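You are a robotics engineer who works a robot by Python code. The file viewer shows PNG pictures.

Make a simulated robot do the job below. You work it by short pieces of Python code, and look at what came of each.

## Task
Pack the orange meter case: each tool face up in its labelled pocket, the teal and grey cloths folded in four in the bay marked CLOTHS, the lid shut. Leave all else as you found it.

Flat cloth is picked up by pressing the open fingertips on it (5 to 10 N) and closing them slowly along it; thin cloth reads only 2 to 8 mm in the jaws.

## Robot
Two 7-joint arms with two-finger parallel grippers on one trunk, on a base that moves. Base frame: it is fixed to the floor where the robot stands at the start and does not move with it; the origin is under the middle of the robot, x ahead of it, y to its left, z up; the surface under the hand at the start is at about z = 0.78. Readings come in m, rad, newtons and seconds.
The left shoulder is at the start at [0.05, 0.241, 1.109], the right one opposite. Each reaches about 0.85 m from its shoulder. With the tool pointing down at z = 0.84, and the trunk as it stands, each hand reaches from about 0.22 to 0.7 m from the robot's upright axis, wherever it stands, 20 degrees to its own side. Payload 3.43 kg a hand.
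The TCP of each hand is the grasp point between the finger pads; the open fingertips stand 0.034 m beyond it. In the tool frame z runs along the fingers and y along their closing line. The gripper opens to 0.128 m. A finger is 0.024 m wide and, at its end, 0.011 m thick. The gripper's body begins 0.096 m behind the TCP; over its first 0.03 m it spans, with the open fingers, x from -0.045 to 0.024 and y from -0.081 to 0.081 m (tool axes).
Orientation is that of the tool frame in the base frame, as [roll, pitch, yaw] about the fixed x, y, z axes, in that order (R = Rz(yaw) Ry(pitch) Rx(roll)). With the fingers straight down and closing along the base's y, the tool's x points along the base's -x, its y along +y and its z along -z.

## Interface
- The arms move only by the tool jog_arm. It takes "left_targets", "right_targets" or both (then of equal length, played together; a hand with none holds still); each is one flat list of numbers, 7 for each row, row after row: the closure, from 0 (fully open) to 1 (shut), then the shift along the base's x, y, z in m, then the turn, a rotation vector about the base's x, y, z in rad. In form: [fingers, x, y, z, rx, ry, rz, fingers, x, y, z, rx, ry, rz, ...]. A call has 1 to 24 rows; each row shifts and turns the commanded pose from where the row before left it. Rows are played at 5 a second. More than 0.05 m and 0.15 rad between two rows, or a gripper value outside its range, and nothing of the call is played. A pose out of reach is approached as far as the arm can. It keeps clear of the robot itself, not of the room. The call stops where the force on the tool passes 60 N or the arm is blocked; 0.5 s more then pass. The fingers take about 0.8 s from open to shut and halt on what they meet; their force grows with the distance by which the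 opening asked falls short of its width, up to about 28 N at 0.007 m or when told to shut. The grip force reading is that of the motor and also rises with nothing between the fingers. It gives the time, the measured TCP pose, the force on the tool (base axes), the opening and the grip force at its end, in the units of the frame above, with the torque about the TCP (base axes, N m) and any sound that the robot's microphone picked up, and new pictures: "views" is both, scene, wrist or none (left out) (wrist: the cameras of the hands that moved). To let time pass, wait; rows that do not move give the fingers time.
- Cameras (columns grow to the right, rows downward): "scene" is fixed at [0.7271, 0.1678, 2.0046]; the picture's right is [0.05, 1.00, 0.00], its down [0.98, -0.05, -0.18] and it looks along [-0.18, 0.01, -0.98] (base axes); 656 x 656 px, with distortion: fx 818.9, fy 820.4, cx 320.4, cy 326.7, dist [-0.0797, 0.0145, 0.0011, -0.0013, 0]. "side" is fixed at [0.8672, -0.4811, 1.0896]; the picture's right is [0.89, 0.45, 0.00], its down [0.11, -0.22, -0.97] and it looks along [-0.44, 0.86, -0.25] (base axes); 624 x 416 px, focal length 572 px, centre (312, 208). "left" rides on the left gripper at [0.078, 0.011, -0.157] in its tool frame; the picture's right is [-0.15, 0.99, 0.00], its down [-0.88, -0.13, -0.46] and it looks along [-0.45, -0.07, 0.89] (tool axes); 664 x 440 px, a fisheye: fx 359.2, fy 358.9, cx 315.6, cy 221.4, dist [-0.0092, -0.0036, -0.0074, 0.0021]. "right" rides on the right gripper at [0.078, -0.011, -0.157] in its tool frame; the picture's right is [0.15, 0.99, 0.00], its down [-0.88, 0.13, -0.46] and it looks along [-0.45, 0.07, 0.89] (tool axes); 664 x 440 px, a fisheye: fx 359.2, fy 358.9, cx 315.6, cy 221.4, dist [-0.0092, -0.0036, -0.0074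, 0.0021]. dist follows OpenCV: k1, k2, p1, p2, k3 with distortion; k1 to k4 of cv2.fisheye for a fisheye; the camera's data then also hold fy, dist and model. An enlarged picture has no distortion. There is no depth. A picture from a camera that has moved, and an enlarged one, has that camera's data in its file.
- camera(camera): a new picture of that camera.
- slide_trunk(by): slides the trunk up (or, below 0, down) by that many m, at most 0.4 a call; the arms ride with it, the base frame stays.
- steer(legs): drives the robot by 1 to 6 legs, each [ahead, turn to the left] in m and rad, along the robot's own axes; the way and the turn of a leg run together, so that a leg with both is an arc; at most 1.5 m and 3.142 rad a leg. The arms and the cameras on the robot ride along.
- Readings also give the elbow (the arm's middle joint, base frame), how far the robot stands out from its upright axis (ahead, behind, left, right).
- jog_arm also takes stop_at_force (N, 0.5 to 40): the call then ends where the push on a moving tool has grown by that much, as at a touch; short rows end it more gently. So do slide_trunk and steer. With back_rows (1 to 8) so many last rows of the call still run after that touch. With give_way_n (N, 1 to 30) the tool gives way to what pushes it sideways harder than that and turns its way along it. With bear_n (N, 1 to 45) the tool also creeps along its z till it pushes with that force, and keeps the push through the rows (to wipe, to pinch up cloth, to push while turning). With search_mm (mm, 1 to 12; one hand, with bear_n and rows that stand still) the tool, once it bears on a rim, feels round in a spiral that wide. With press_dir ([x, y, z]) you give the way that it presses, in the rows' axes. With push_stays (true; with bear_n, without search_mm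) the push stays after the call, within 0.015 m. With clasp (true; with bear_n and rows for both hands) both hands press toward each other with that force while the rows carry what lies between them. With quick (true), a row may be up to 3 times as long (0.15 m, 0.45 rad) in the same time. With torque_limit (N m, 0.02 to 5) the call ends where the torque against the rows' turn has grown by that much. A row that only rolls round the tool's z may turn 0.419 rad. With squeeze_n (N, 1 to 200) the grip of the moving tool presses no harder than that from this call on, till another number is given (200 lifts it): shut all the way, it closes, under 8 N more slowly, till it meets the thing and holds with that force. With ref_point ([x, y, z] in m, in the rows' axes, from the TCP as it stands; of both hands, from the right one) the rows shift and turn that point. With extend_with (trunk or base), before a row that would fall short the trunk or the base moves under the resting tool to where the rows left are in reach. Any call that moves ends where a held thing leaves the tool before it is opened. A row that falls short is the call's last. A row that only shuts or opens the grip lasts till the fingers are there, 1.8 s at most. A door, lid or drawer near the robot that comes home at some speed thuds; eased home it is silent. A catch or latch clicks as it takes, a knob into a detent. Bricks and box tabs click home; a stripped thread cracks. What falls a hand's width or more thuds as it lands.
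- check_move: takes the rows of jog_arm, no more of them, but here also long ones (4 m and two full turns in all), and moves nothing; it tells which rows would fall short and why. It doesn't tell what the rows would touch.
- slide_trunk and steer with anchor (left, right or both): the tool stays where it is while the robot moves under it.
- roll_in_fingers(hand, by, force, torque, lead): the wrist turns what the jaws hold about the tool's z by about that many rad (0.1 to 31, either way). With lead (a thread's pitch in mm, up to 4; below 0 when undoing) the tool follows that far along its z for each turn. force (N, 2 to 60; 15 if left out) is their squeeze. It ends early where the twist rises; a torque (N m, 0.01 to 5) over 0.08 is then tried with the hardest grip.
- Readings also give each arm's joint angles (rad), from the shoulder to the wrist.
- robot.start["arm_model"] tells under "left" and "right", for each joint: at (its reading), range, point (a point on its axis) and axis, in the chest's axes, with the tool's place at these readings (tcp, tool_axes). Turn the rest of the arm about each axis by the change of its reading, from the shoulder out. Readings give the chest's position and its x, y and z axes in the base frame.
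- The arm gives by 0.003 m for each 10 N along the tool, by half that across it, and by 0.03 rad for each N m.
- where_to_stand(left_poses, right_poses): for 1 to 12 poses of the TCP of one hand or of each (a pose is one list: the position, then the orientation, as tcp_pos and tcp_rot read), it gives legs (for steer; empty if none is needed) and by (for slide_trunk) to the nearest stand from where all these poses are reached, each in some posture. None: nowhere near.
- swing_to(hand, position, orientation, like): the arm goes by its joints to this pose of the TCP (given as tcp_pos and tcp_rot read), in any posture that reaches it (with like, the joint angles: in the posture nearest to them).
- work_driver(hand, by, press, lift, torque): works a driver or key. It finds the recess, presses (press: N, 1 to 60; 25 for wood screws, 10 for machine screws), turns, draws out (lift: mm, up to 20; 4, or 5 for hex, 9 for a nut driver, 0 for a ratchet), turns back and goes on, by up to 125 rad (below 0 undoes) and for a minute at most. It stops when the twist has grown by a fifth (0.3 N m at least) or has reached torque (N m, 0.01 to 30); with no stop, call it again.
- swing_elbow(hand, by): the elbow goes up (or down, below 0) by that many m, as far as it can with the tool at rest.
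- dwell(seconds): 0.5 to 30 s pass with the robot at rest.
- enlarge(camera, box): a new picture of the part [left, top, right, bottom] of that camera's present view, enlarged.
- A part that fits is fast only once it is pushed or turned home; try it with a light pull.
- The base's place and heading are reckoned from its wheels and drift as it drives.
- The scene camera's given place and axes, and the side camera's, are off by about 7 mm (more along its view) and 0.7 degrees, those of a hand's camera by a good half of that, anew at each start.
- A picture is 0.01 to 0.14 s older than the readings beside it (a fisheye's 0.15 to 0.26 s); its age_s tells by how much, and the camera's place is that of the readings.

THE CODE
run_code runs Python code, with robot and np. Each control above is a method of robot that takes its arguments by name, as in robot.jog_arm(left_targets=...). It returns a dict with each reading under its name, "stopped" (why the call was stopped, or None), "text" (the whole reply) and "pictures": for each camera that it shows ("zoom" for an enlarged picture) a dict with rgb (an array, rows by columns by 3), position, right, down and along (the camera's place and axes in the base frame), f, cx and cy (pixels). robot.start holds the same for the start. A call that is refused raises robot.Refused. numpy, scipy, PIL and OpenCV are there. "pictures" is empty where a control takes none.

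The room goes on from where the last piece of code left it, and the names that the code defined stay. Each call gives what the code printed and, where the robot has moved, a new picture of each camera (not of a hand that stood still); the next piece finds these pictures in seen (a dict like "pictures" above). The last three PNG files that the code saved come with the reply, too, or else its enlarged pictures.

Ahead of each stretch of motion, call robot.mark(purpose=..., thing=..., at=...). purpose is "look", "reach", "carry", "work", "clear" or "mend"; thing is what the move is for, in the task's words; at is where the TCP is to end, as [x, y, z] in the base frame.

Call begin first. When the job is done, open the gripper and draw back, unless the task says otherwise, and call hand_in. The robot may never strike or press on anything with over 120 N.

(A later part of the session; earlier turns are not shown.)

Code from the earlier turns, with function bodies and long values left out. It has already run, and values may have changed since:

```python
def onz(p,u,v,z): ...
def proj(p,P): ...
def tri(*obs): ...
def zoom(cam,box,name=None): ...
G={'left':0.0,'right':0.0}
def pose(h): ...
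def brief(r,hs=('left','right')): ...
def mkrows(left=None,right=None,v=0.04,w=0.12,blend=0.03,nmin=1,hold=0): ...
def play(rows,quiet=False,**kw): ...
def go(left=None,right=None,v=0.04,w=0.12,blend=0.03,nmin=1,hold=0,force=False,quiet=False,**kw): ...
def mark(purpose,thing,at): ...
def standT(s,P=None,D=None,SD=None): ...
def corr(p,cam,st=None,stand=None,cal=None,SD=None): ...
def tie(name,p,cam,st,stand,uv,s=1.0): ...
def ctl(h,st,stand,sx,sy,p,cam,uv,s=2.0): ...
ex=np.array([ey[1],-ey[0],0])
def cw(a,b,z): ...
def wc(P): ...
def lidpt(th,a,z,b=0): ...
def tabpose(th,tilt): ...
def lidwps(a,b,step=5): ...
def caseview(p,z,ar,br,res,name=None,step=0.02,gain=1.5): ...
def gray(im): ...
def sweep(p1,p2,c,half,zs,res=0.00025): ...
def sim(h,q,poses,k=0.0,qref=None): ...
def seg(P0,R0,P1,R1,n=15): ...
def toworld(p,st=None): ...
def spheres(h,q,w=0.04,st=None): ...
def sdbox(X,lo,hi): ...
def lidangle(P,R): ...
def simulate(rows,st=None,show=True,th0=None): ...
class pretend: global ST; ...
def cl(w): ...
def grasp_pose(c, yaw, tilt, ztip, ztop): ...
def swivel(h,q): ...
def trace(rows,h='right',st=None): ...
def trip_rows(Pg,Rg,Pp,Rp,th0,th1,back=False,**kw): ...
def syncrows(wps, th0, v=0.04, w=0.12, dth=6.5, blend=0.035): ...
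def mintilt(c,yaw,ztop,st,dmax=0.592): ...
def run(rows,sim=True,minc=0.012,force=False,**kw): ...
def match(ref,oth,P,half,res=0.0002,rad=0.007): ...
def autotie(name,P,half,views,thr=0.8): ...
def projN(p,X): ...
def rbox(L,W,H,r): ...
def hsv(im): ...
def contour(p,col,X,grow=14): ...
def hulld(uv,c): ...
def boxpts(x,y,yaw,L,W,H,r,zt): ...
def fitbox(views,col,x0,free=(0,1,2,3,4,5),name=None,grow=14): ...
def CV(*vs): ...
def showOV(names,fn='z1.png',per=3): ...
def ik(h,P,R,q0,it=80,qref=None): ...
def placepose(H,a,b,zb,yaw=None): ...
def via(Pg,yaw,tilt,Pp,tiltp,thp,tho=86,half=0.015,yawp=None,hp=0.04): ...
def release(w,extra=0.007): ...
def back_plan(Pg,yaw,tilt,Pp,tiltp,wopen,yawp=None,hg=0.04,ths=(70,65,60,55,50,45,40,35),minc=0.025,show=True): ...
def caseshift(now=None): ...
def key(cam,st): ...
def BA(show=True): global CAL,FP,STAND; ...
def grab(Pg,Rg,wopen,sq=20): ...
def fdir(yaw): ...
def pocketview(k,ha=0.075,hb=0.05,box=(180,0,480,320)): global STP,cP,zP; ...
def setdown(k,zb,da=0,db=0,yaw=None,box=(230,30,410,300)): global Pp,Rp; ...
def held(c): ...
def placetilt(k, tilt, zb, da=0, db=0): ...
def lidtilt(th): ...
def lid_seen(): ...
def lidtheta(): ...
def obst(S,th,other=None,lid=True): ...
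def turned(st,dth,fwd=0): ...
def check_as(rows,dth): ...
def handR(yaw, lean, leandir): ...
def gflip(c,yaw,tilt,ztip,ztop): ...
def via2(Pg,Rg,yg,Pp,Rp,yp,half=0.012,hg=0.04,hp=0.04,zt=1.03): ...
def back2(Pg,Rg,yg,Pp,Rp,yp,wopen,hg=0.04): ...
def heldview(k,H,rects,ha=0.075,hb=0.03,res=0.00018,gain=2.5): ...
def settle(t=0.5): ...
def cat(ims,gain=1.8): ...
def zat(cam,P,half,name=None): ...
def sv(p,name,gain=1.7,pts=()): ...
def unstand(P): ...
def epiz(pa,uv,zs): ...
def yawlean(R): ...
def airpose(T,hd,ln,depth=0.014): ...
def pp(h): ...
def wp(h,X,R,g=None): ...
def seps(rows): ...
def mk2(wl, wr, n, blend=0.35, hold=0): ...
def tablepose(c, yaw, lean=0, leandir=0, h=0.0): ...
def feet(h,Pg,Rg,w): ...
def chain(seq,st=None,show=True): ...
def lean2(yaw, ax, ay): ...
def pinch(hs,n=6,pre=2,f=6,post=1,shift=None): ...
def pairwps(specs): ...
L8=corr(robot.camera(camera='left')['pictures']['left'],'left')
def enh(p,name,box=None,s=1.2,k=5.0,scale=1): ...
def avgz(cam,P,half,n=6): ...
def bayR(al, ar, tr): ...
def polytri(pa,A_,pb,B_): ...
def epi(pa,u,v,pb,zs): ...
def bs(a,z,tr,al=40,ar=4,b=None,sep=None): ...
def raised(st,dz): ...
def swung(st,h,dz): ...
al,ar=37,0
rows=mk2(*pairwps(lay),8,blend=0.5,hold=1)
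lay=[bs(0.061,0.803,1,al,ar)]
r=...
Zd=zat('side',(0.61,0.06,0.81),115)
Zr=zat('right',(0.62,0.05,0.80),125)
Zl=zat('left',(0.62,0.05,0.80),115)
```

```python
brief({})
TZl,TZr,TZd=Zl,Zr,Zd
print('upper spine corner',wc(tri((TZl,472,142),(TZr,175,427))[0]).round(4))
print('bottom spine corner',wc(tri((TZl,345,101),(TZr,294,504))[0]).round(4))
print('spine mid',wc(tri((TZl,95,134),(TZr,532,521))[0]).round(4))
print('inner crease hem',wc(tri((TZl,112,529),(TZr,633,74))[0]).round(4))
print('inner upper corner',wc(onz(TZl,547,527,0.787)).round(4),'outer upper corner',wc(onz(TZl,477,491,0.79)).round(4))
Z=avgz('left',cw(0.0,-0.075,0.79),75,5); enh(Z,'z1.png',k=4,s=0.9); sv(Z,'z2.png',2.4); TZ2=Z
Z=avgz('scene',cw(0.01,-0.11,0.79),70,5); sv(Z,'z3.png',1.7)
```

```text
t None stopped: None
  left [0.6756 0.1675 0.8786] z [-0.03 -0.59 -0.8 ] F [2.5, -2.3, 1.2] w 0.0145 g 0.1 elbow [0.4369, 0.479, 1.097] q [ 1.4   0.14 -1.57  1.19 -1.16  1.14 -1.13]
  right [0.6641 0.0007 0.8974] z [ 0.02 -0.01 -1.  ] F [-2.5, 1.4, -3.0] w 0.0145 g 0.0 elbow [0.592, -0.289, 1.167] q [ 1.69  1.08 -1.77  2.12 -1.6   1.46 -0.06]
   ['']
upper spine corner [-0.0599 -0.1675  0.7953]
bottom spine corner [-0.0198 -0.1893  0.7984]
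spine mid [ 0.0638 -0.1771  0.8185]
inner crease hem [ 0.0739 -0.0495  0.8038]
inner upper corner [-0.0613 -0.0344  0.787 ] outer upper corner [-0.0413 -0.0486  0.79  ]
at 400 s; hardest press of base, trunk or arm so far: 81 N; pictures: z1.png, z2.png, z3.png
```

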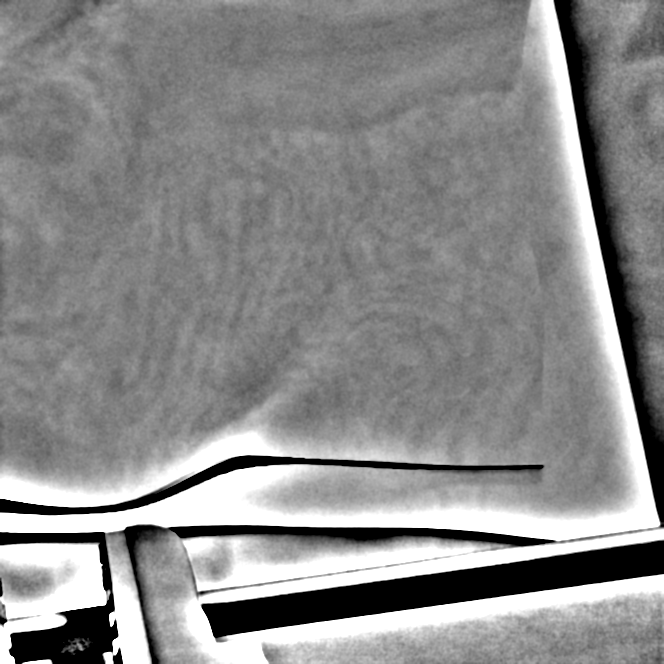

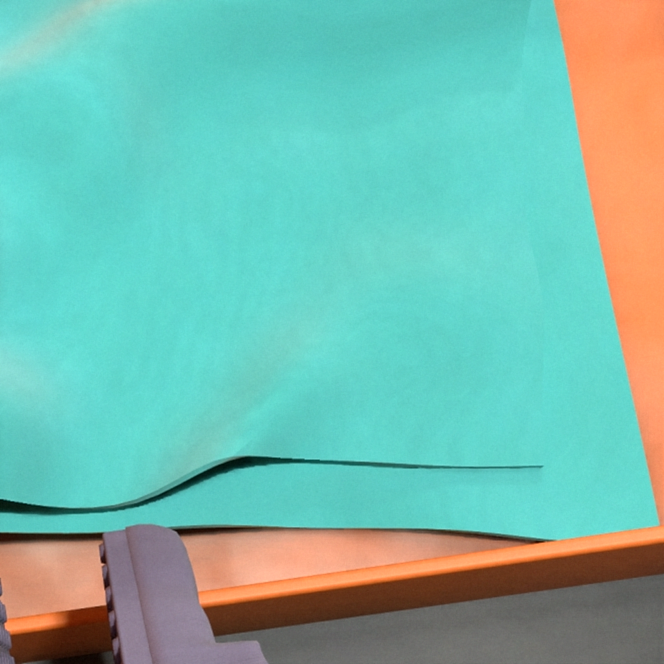

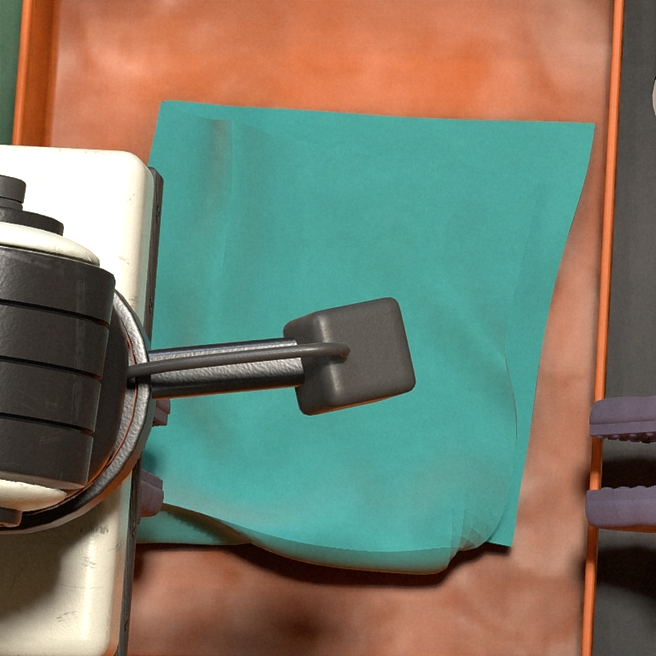

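```python
Ar=avgz('right',cw(-0.02,-0.17,0.793),62,4); Al=avgz('left',cw(-0.02,-0.17,0.793),55,4)
pts=[cw(a,b,0.795) for a in(-0.06,-0.04,-0.02,0.0,0.02) for b in(-0.2,-0.18,-0.16)]
sv(Ar,'z1.png',2.1,pts); sv(Al,'z2.png',2.5,pts); enh(Ar,'z3.png',k=3,s=0.9)
print([ (a,b,proj(Ar,cw(a,b,0.795)).round().tolist()) for a,b in((-0.06,-0.2),(-0.06,-0.16),(0.02,-0.2))])
```

```text
[(-0.06, -0.2, [116.0, 510.0]), (-0.06, -0.16, [99.0, 268.0]), (0.02, -0.2, [603.0, 567.0])]
at 400 s; hardest press of base, trunk or arm so far: 81 N; pictures: z1.png, z2.png, z3.png
```

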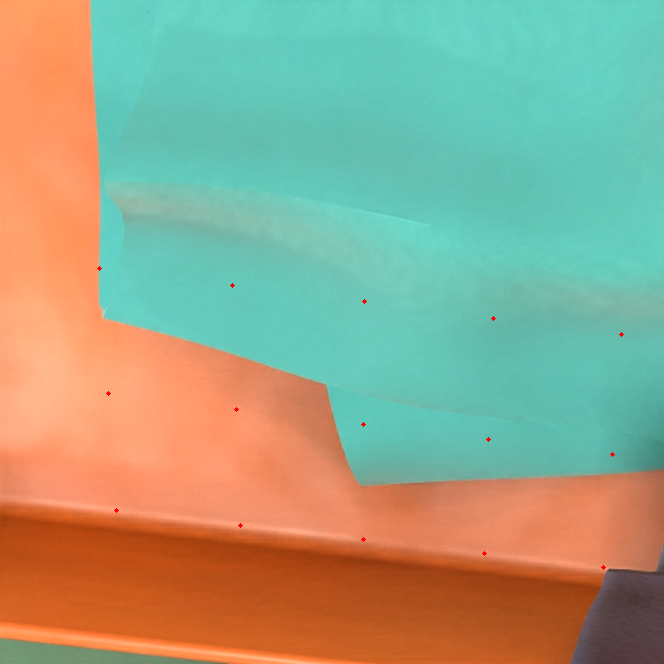

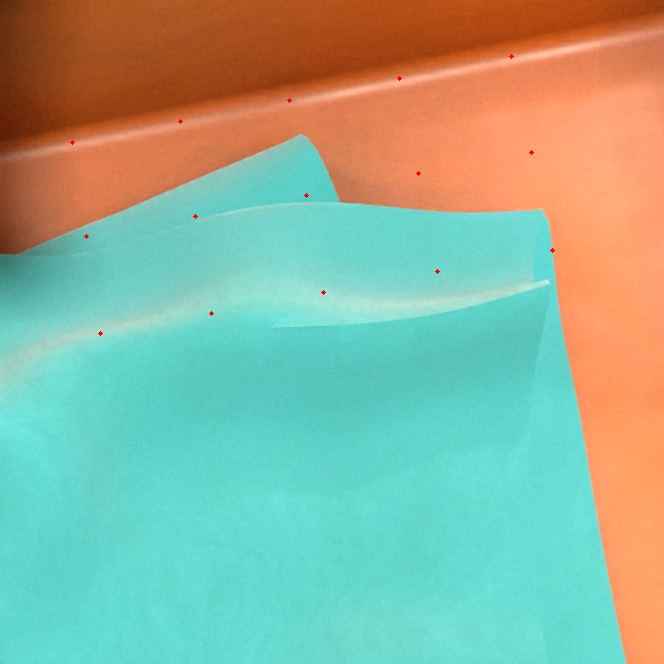

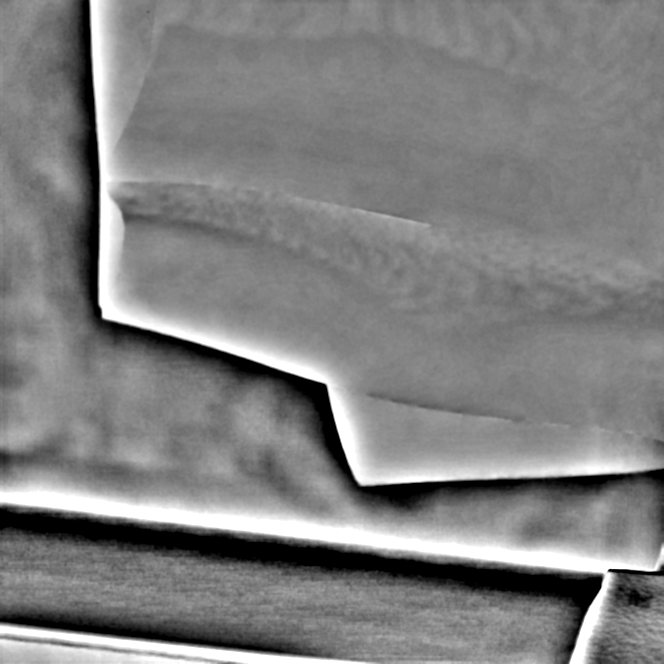

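```python
GS=avgz('scene',(0.785,0.63,0.82),62,4); sv(GS,'z1.png',1.25)
GD=avgz('side',(0.785,0.66,0.82),50,2); sv(GD,'z2.png',1.5)
print(GS['position'],proj(GS,(0.785,0.63,0.82)))
sv(L8,'z3.png',1.5)
for k in ('R9','R8'): print(k,globals()[k]['position'])
```

```text
[0.7282 0.1609 2.0098] [552.4466 330.8206]
R9 [0.5619 0.4375 1.0401]
R8 [0.6069 0.334  1.0057]
at 400 s; hardest press of base, trunk or arm so far: 81 N; pictures: z1.png, z2.png, z3.png
```

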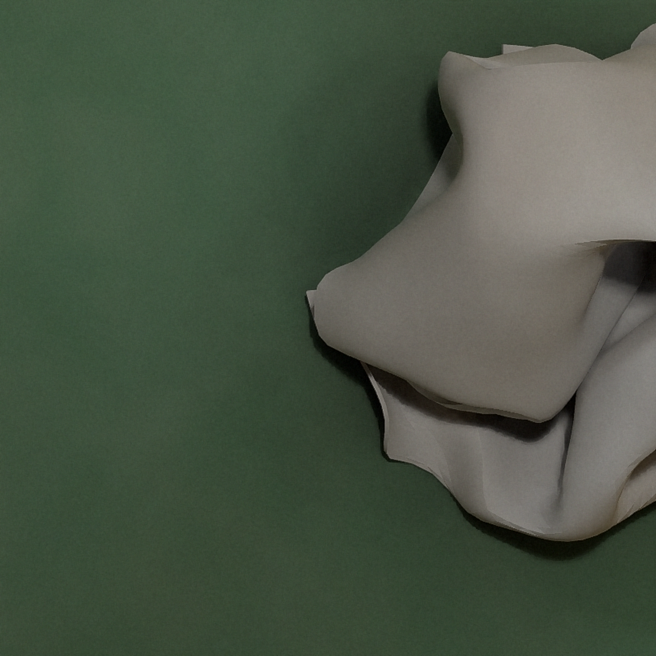

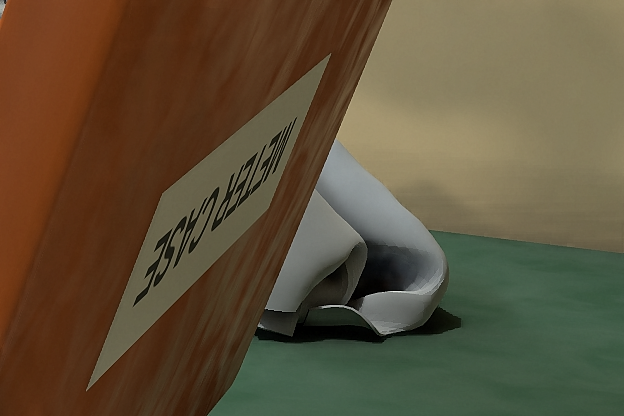

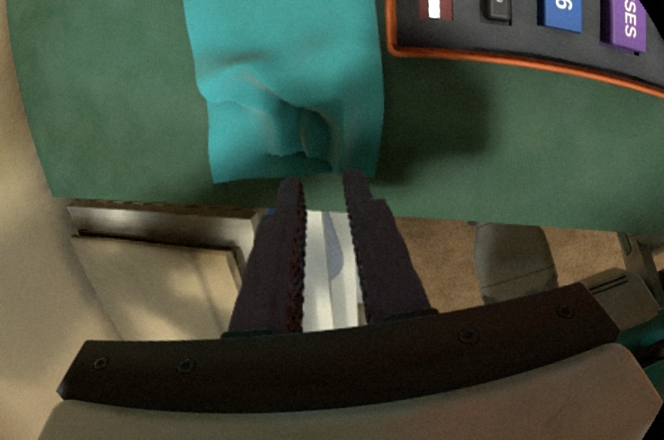

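```python
cN=cw(-0.0505,-0.1615,0.789); cF=cw(-0.012,-0.181,0.789)
dd=cF-cN; ang=np.degrees(np.arctan2(dd[1],dd[0])); span=np.linalg.norm(dd)-0.011; yawr=ang-90; print(ang,span)
Rr=handR(yawr,24,yawr); mid=(cN+cF)/2
# contact edge (the low edge of the tip) lies at tip centre + 0.011*x_tool
print(Rr[:,0]); Pc=mid-Rr[:,0]*0.011-Rr[:,2]*0.034; print(Pc,wc(Pc+Rr[:,2]*0.034-Rr[:,0]*0.012+dd/np.linalg.norm(dd)*(span/2+0.011)))
mark('mend','teal cloth',Pc)
rows=mkrows(left=[((0.655,0.27,0.93),handR(88,28,-80)),((0.63,0.45,0.96),lean2(95,12,-8)),((0.655,0.555,0.94),lean2(100,24,6),cl(0.04))],
            right=[((0.645,0.0,0.90),None),((0.615,0.0,0.895),handR(-105,8,-110),cl(span)),(Pc+[0,0,0.04],Rr,cl(span))])
r=run(rows,minc=0.015)
Zr=zat('right',mid,110); sv(Zr,'z1.png',2.0,[cN,cF,cw(-0.02,-0.2045,0.785),cw(0.0,-0.2045,0.785)])
GL=avgz('left',(0.775,0.635,0.81),125,2); sv(GL,'z2.png',1.9)
```

```text
-31.73993377360735 0.03215669125408016
[ 0.4806  0.7769 -0.4067]
[0.5806 0.0032 0.8245] [-0.0166 -0.2022  0.7984]
rows 12 ikerr 0.0 margin {'left': np.float64(0.6), 'right': np.float64(0.33)} {'Rlid': (0.059, 'body', 0, 105), 'Llid': (0.049, 'body', 0, 105)} elbowR [ 0.638 -0.202  1.158] elbowL [0.276 0.631 1.179]
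t 402.5 stopped: None
  left [0.6553 0.5547 0.9396] z [ 0.4   0.1  -0.91] F [2.5, -5.0, 3.1] w 0.0395 g 0.1 elbow [0.277, 0.631, 1.181] q [ 1.73  0.87 -1.78  1.67 -1.76  1.14 -0.91]
  right [0.5798 0.0034 0.8641] z [-0.21 -0.35 -0.91] F [0.2, 0.2, -2.4] w 0.0325 g 0.0 elbow [0.637, -0.204, 1.157] q [ 1.62  0.77 -1.87  2.05 -1.42  1.66  0.62]
   ["left joints allow a turn about the tool's z of: [2.094, -4.014]", "right joints allow a turn about the tool's z of: [2.443, -3.491]", 'hardest press of base, trunk or arm so far: 81 N', 'stops so far: 1']
at 402 s; hardest press of base, trunk or arm so far: 81 N; pictures: scene, right, left, side, z1.png, z2.png
```

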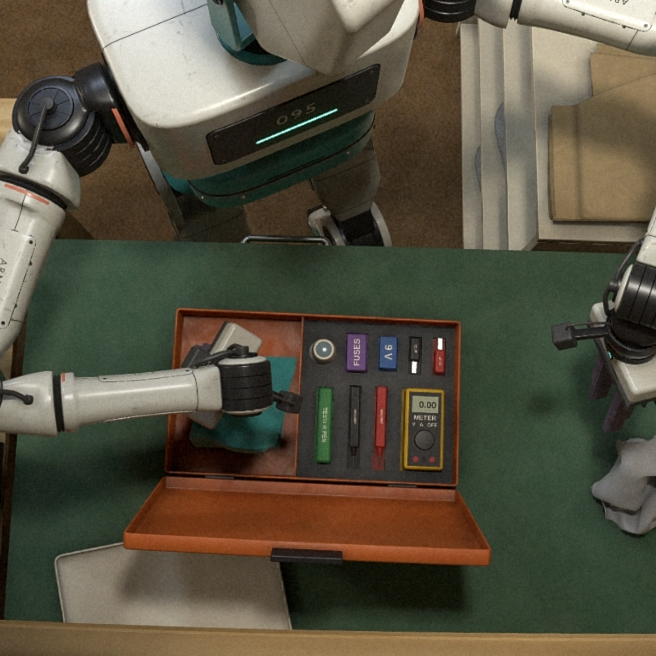

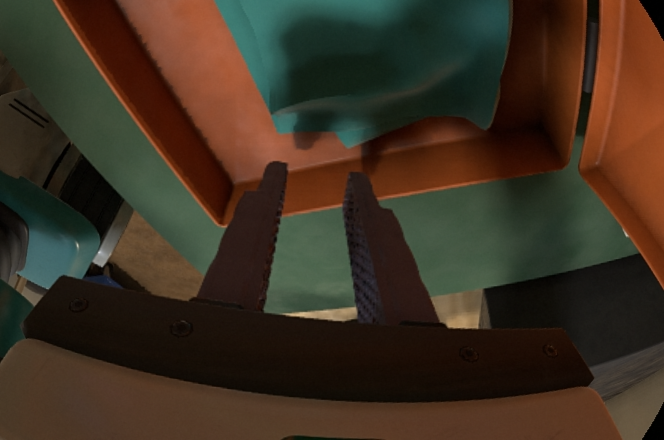

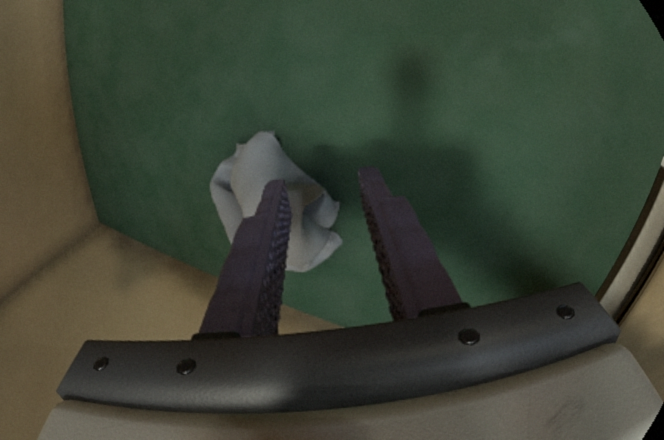

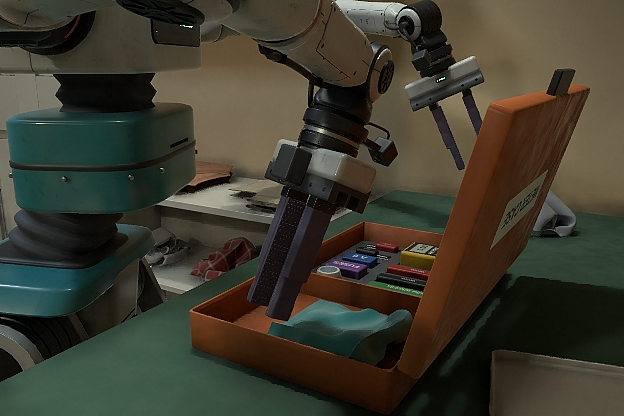

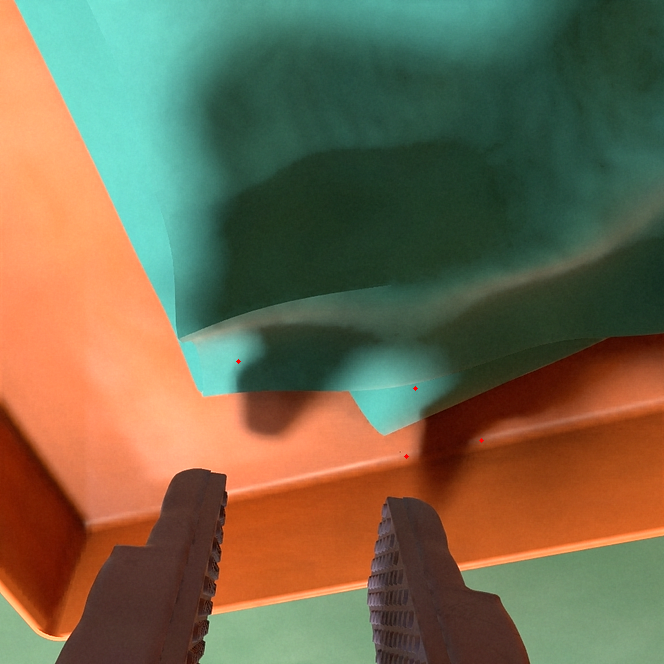

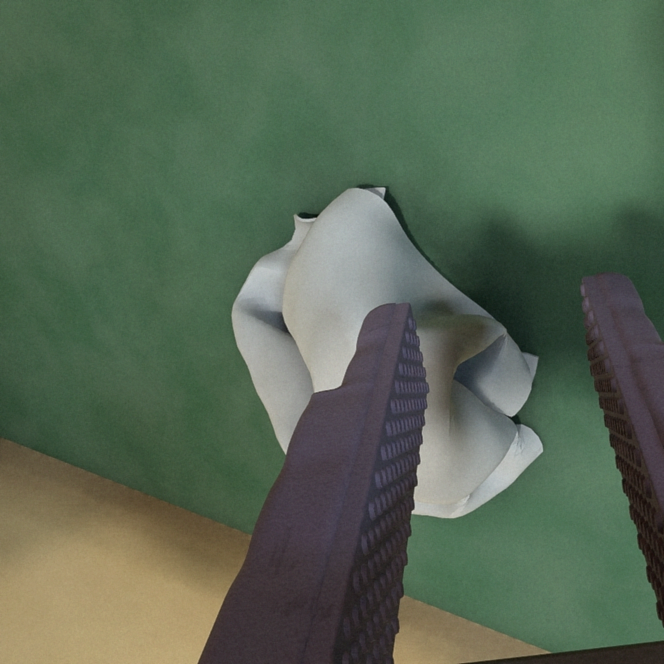

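```python
r=play(mkrows(right=[(Pc+[0,0,0.004],Rr)],v=0.02),stop_at_force=7)
if not r['stopped']:
    g0=G['right']; g1=cl(0.004); n=6; s=list(-dd/np.linalg.norm(dd)*0.005/n)
    r=play({'right':np.array([[g0]+[0]*6]*2+[[g0+(g1-g0)*(i+1)/n]+s+[0]*3 for i in range(n)]+[[g1]+[0]*6],float)},bear_n=6,press_dir=[0,0,-1],squeeze_n=200)
Zr=zat('right',cw(-0.01,-0.14,0.79),170); sv(Zr,'z1.png',2.0)
Zd=zat('side',(0.61,0.04,0.81),105); sv(Zd,'z2.png',1.8)
```

```text
t 404.6 stopped: None
  right [0.5803 0.0028 0.8292] z [-0.21 -0.35 -0.91] F [-1.1, -0.1, 2.8] w 0.0325 g 0.1 elbow [0.638, -0.2, 1.14] q [ 1.55  0.76 -1.91  2.01 -1.49  1.6   0.62]
   ["right joints allow a turn about the tool's z of: [2.443, -3.491]", 'hardest press of base, trunk or arm so far: 81 N', 'stops so far: 1']
t 413.5 stopped: None
  right [0.5767 0.0052 0.8221] z [-0.21 -0.35 -0.91] F [-0.4, -1.4, 7.8] w 0.0037 g 0.1 elbow [0.639, -0.197, 1.135] q [ 1.53  0.75 -1.91  2.01 -1.51  1.59  0.63]
   ["right joints allow a turn about the tool's z of: [2.269, -3.491]", 'hardest press of base, trunk or arm so far: 81 N', 'stops so far: 1']
at 414 s; hardest press of base, trunk or arm so far: 81 N; pictures: scene, right, side, z1.png, z2.png
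```

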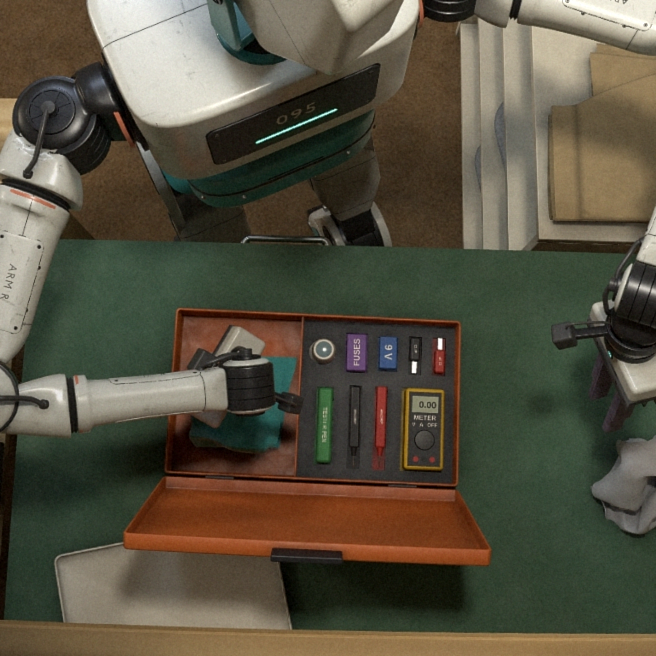

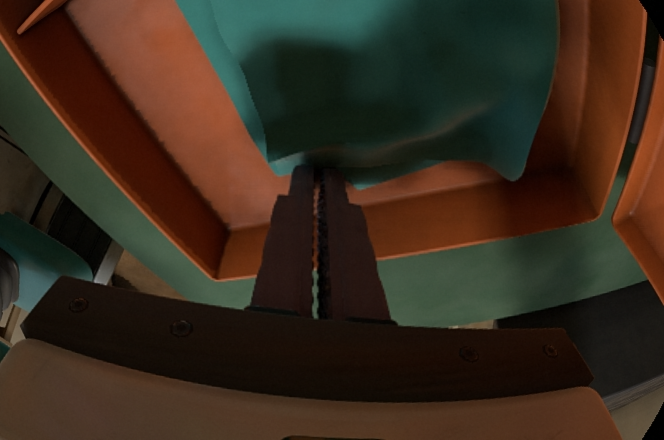

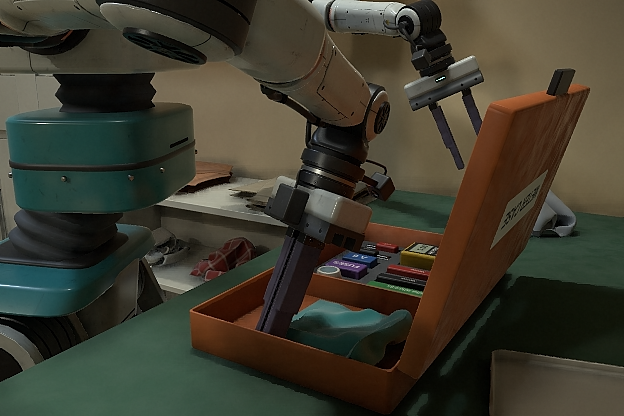

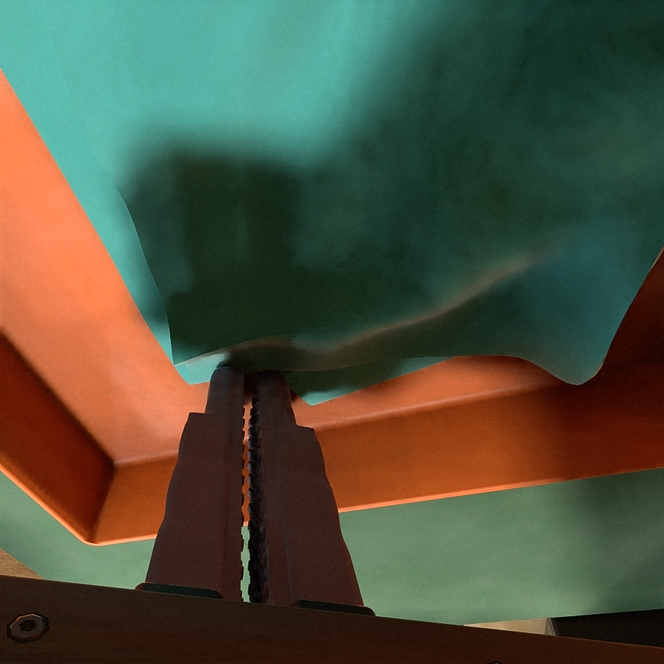

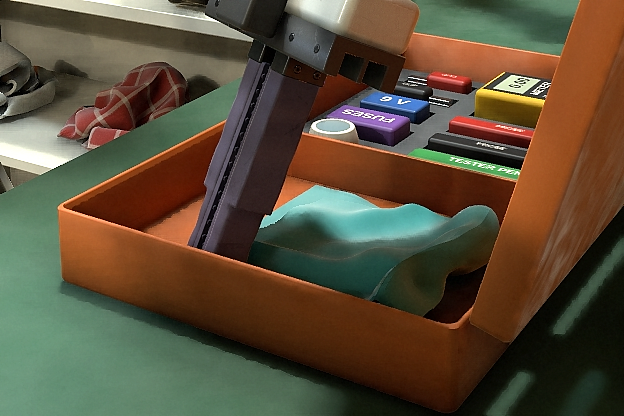

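```python
print(wc(onz(Zr,190,384,0.791)).round(4),wc(onz(Zr,311,404,0.796)).round(4),wc(onz(Zr,578,385,0.815)).round(4))
P,R=pose('right'); print('edge',wc(P+R[:,2]*0.034+R[:,0]*0.011).round(4),'over',wc(P+R[:,2]*0.034-R[:,0]*0.012).round(4))
Z=avgz('right',cw(-0.03,-0.172,0.79),60,4); sv(Z,'z1.png',3.2)
```

```text
[-0.0586 -0.1639  0.791 ] [-0.0179 -0.1816  0.796 ] [ 0.062  -0.1767  0.815 ]
edge [-0.0352 -0.1696  0.7866] over [-0.0448 -0.1883  0.7959]
at 414 s; hardest press of base, trunk or arm so far: 81 N; pictures: z1.png
```

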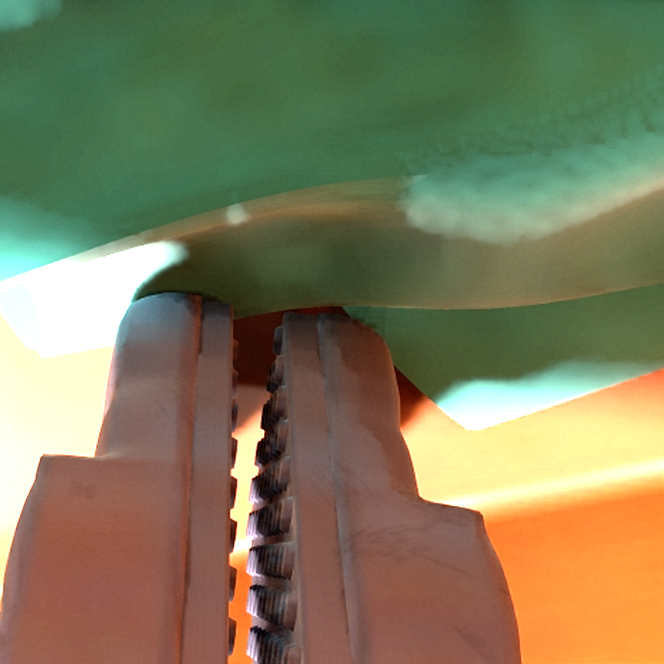

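```python
print(tri((GS,503,44),(GL,537,357)),tri((GS,307,291),(GL,384,188)),tri((GS,450,52),(GL,508,335)),tri((GS,385,458),(GL,295,214)))
G1=avgz('left',(0.725,0.655,0.81),42,4); sv(G1,'z1.png',2.0)
G2=avgz('left',(0.795,0.59,0.80),42,4); sv(G2,'z2.png',2.0)
u,v=proj(corr(robot.camera(camera='scene')['pictures']['scene'],'scene'),(0.78,0.65,0.82)); print(u,v)
GS2=corr(zoom('scene',[586,420,700,540]),'scene') if False else None
GS2=avgz('scene',(0.735,0.65,0.82),30,4); sv(GS2,'z3.png',1.9)
```

```text
(array([0.7041, 0.6394, 0.7803]), [0.0007, 0.0007]) (array([0.7724, 0.5724, 0.7864]), [0.0007, 0.0007]) (array([0.7059, 0.6129, 0.8111]), [0.0003, 0.0003]) (array([0.8207, 0.5914, 0.7839]), [0.0004, 0.0004])
650.3408844855858 489.40746290068876
at 414 s; hardest press of base, trunk or arm so far: 81 N; pictures: z1.png, z2.png, z3.png
```

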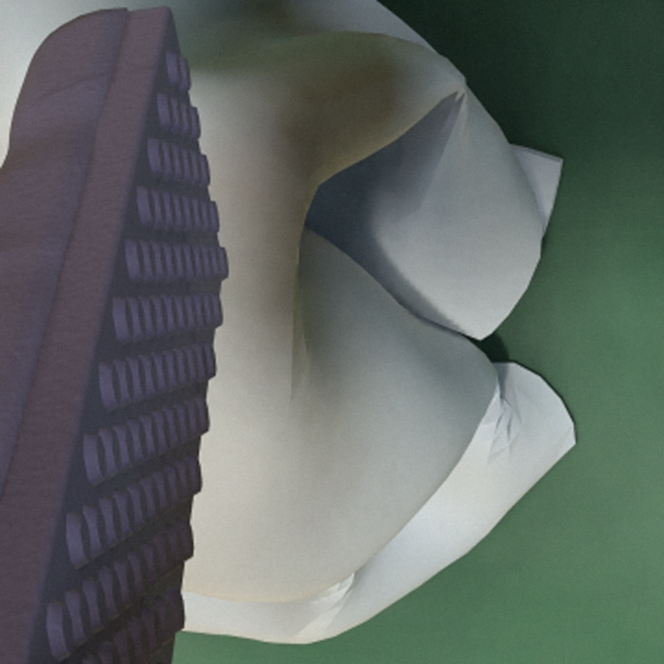

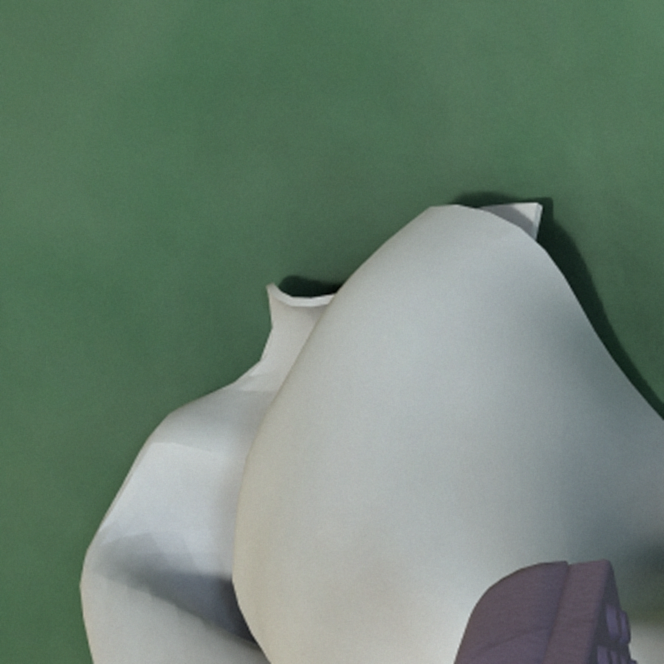

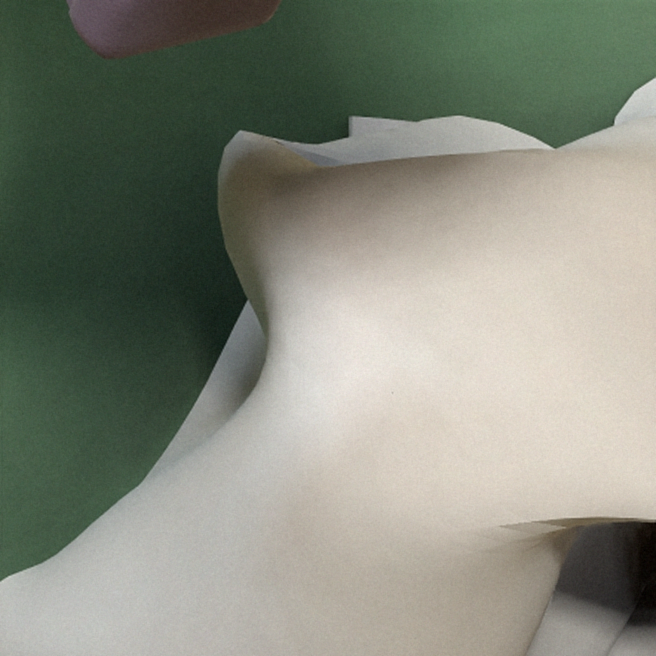

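```python
Rl=handR(180,35,5); H=np.array([0.716,0.617,0.812]); Tl=wp('left',H,Rl)[0]
Pr,Rr0=pose('right'); Rw=handR(-116,55,64)
mark('reach','grey cloth',Tl)
rows=mkrows(left=[(Tl-Rl[:,2]*0.075,Rl,cl(0.04))],
            right=[(Pr-Rr0[:,2]*0.02+[0,0,0.05],Rr0),((0.57,0.13,0.93),handR(-118,5,64)),((0.545,0.33,0.93),Rw,cl(0.05))])
r=run(rows,minc=0.02)
GL=avgz('left',(0.725,0.63,0.81),85,2); sv(GL,'z1.png',1.9,[H])
GR=avgz('right',(0.745,0.63,0.81),60,2); sv(GR,'z2.png',1.9,[H])
Z=avgz('scene',cw(0.01,-0.11,0.79),70,3); sv(Z,'z3.png',1.7); TEAL0=Z
```

```text
rows 15 ikerr 0.0 margin {'left': np.float64(0.79), 'right': np.float64(0.07)} {} elbowR [ 0.65  -0.067  1.123] elbowL [0.231 0.646 1.14 ]
t 417.4 stopped: None
  left [0.6592 0.6121 0.8945] z [ 0.57  0.05 -0.82] F [3.7, -3.3, 2.8] w 0.0395 g 0.1 elbow [0.231, 0.646, 1.139] q [ 1.52  1.03 -1.7   1.63 -1.85  0.83  0.33]
  right [0.5447 0.3307 0.9283] z [ 0.36  0.74 -0.57] F [-2.3, -2.3, 2.3] w 0.051 g 0.1 elbow [0.647, -0.076, 1.097] q [ 1.4   0.35 -1.77  2.25 -2.81  1.21  1.43]
   ["left joints allow a turn about the tool's z of: [3.316, -2.618]", "right joints allow a turn about the tool's z of: [1.92, -5.236]", 'hardest press of base, trunk or arm so far: 81 N', 'stops so far: 1']
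at 417 s; hardest press of base, trunk or arm so far: 81 N; pictures: scene, right, left, side, z1.png, z2.png, z3.png
```

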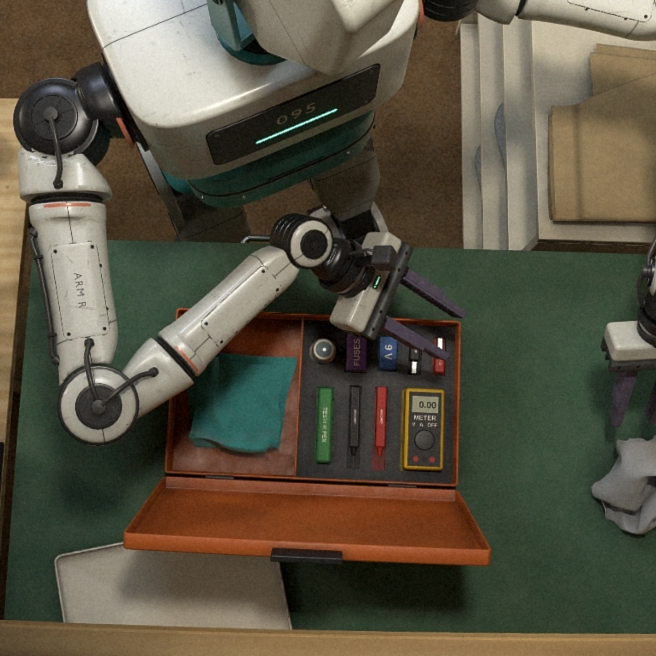

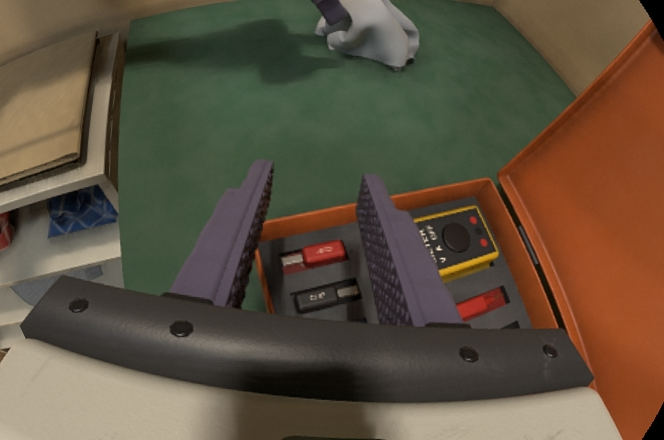

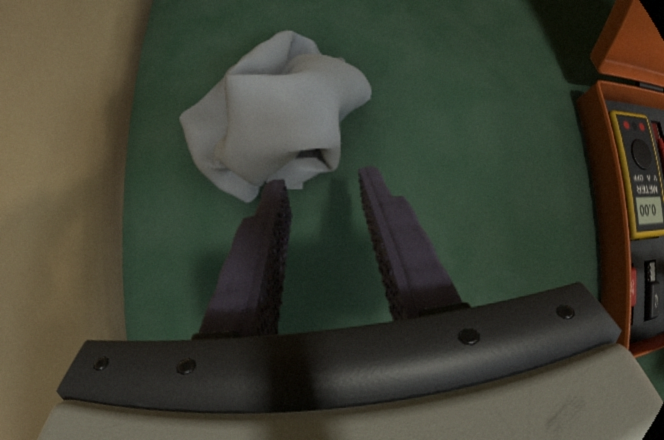

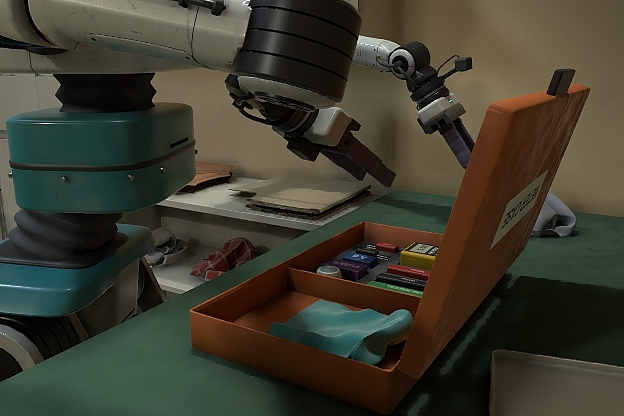

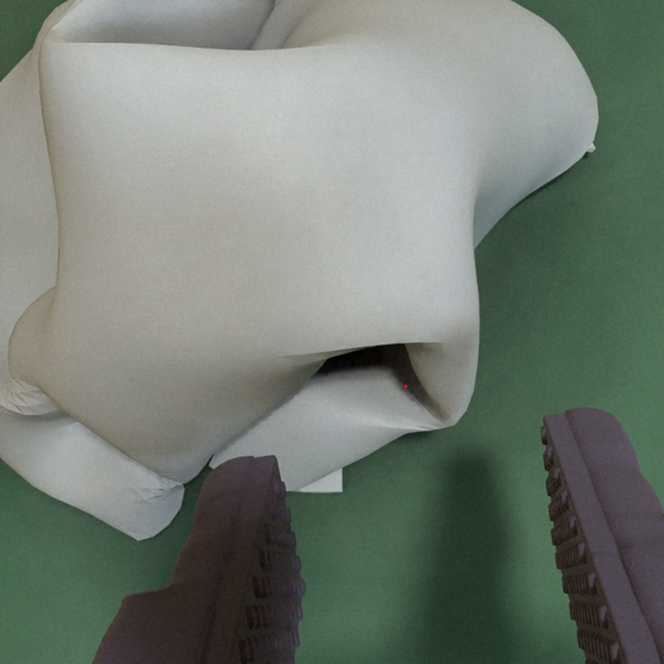

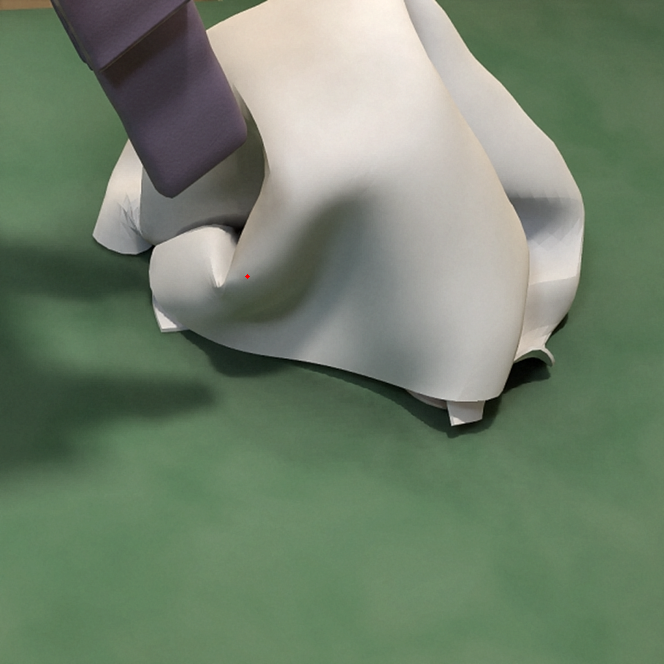

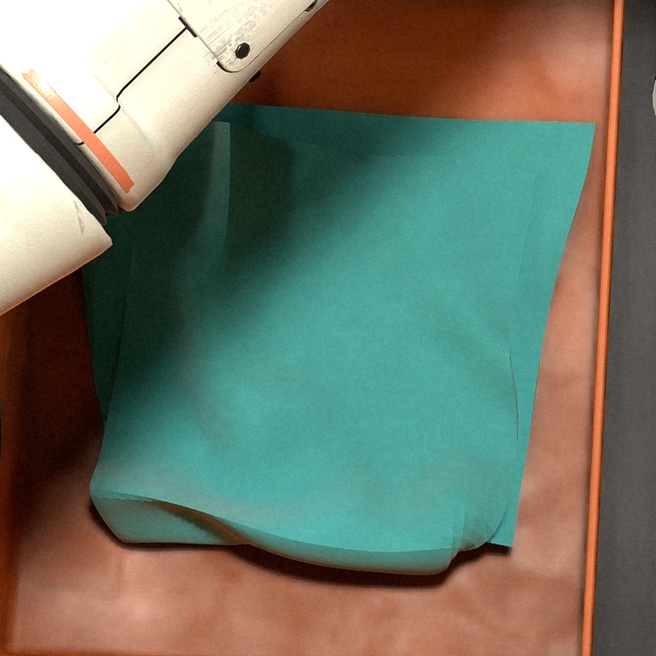

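```python
H=np.array([0.7155,0.6125,0.817]); Tl=wp('left',H,Rl)[0]
mark('reach','grey cloth',Tl)
r=go(left=[(Tl,Rl,cl(0.036))],v=0.025)
r=play({'left':np.array([[1]+[0]*6],float)},squeeze_n=200)
GL=zat('left',(0.725,0.63,0.81),120); sv(GL,'z1.png',1.9)
GR=zat('right',(0.745,0.63,0.81),60); sv(GR,'z2.png',1.9)
```

```text
t 418.5 stopped: None
  left [0.7    0.6106 0.8377] z [ 0.57  0.05 -0.82] F [2.7, -2.9, 2.2] w 0.0365 g 0.1 elbow [0.278, 0.629, 1.113] q [ 1.4   0.86 -1.7   1.4  -1.87  0.72  0.31]
   ["left joints allow a turn about the tool's z of: [3.316, -2.793]", 'hardest press of base, trunk or arm so far: 81 N', 'stops so far: 1']
t 419.4 stopped: None
  left [0.7001 0.6107 0.8379] z [ 0.57  0.05 -0.82] F [3.3, -3.0, 2.4] w 0.0022 g 28.4 elbow [0.278, 0.629, 1.113] q [ 1.4   0.86 -1.7   1.41 -1.87  0.72  0.31]
   ["left joints allow a turn about the tool's z of: [3.316, -2.793]", 'hardest press of base, trunk or arm so far: 81 N', 'stops so far: 1']
at 419 s; hardest press of base, trunk or arm so far: 81 N; pictures: scene, left, side, z1.png, z2.png
```

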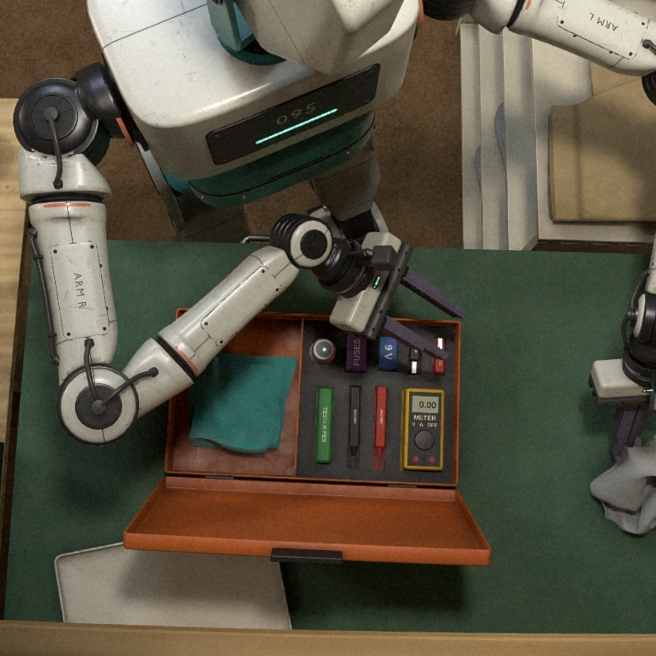

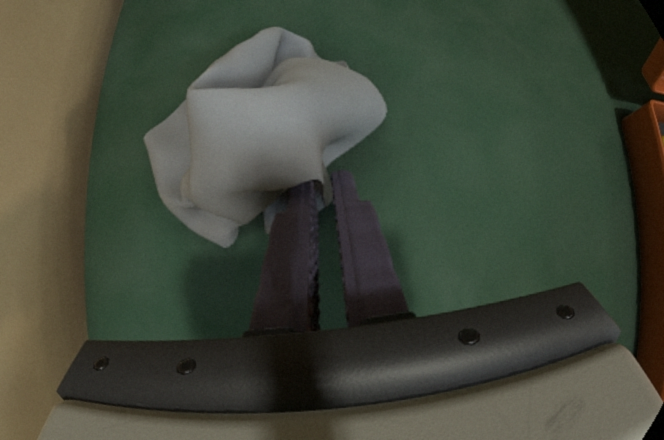

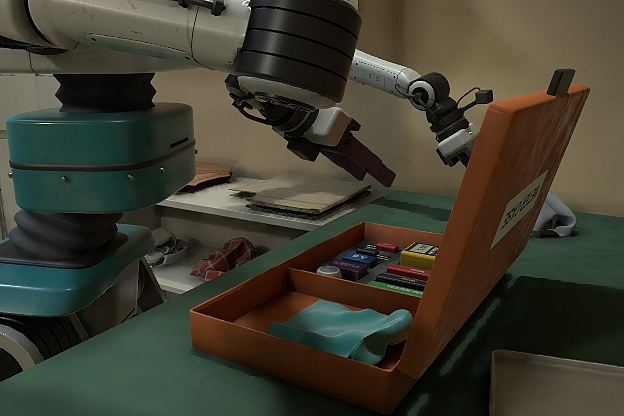

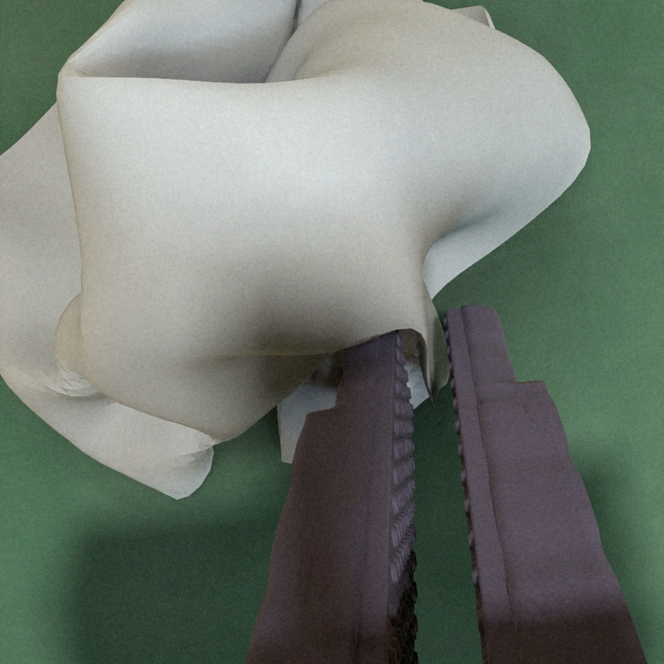

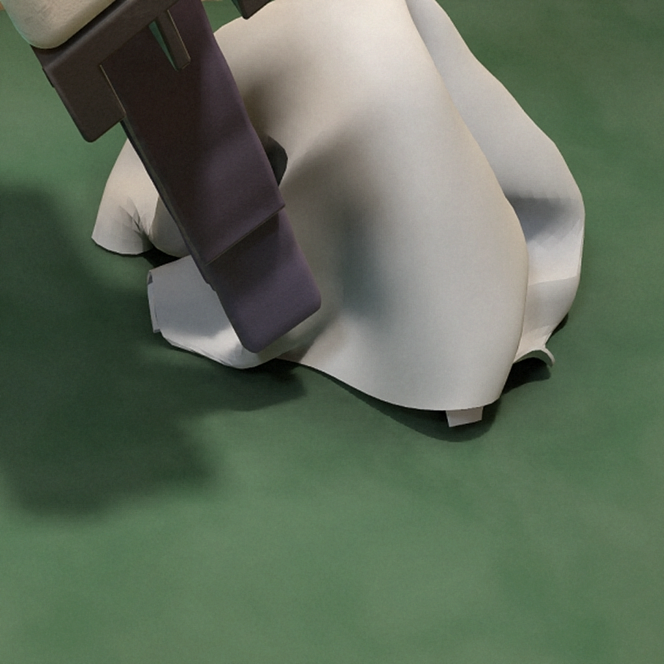

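```python
Rl2=handR(178,52,-2)
W=[wp('left',(0.69,0.61,0.90),Rl),wp('left',(0.63,0.585,1.0),handR(179,45,0)),wp('left',(0.60,0.57,1.09),Rl2)]
mark('work','grey cloth',W[-1][0])
r=run(mkrows(left=W,v=0.03,hold=2),minc=0.02); settle(0.7)
GR=corr(robot.camera(camera='right')['pictures']['right'],'right'); sv(GR,'z1.png',1.6)
GD=zat('side',(0.60,0.57,0.95),105); sv(GD,'z2.png',1.7)
GS=zat('scene',(0.60,0.57,0.95),75); sv(GS,'z3.png',1.4)
```

```text
rows 14 ikerr 0.0 margin {'left': np.float64(0.44)} {'Llshelf': (0.019, 'wrist', 13, 105)} elbowR [ 0.648 -0.076  1.097] elbowL [0.113 0.65  1.169]
Traceback (most recent call last):
  File "code196", line 4, in <module>
    r=run(mkrows(left=W,v=0.03,hold=2),minc=0.02); settle(0.7)
  File "code29", line 19, in run
    if bad and not force: raise RuntimeError(('too near',bad))
                          ^^^^^^^^^^^^^^^^^^^^^^^^^^^^^^^^^^^^
RuntimeError: ('too near', {'Llshelf': (0.019, 'wrist', 13, 105)})
at 419 s; hardest press of base, trunk or arm so far: 81 N; pictures: none, as the robot has not moved
```

```python
Rl2=handR(190,54,10)
W=[wp('left',(0.70,0.61,0.90),Rl),wp('left',(0.665,0.59,1.0),handR(185,45,7)),wp('left',(0.645,0.575,1.08),Rl2)]
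mark('work','grey cloth',W[-1][0])
r=run(mkrows(left=W,v=0.03,hold=2),minc=0.02); settle(0.7)
GR=corr(robot.camera(camera='right')['pictures']['right'],'right'); sv(GR,'z1.png',1.6)
GD=zat('side',(0.62,0.57,0.95),105); sv(GD,'z2.png',1.7)
GS=zat('scene',(0.64,0.57,0.95),75); sv(GS,'z3.png',1.4)
```

```text
rows 13 ikerr 0.0 margin {'left': np.float64(0.45)} {'Llshelf': (0.036, 'wrist', 10, 105)} elbowR [ 0.648 -0.076  1.097] elbowL [0.164 0.653 1.175]
t 422.1 stopped: None
  left [0.6246 0.5715 1.0954] z [ 0.8   0.14 -0.58] F [3.6, -2.2, 2.1] w 0.0022 g 28.3 elbow [0.164, 0.653, 1.174] q [ 1.75  1.24 -1.49  2.07 -2.01  1.01  0.77]
   ["left joints allow a turn about the tool's z of: [3.84, -2.269]", 'hardest press of base, trunk or arm so far: 81 N', 'stops so far: 1']
at 423 s; hardest press of base, trunk or arm so far: 81 N; pictures: scene, left, side, z1.png, z2.png, z3.png
```

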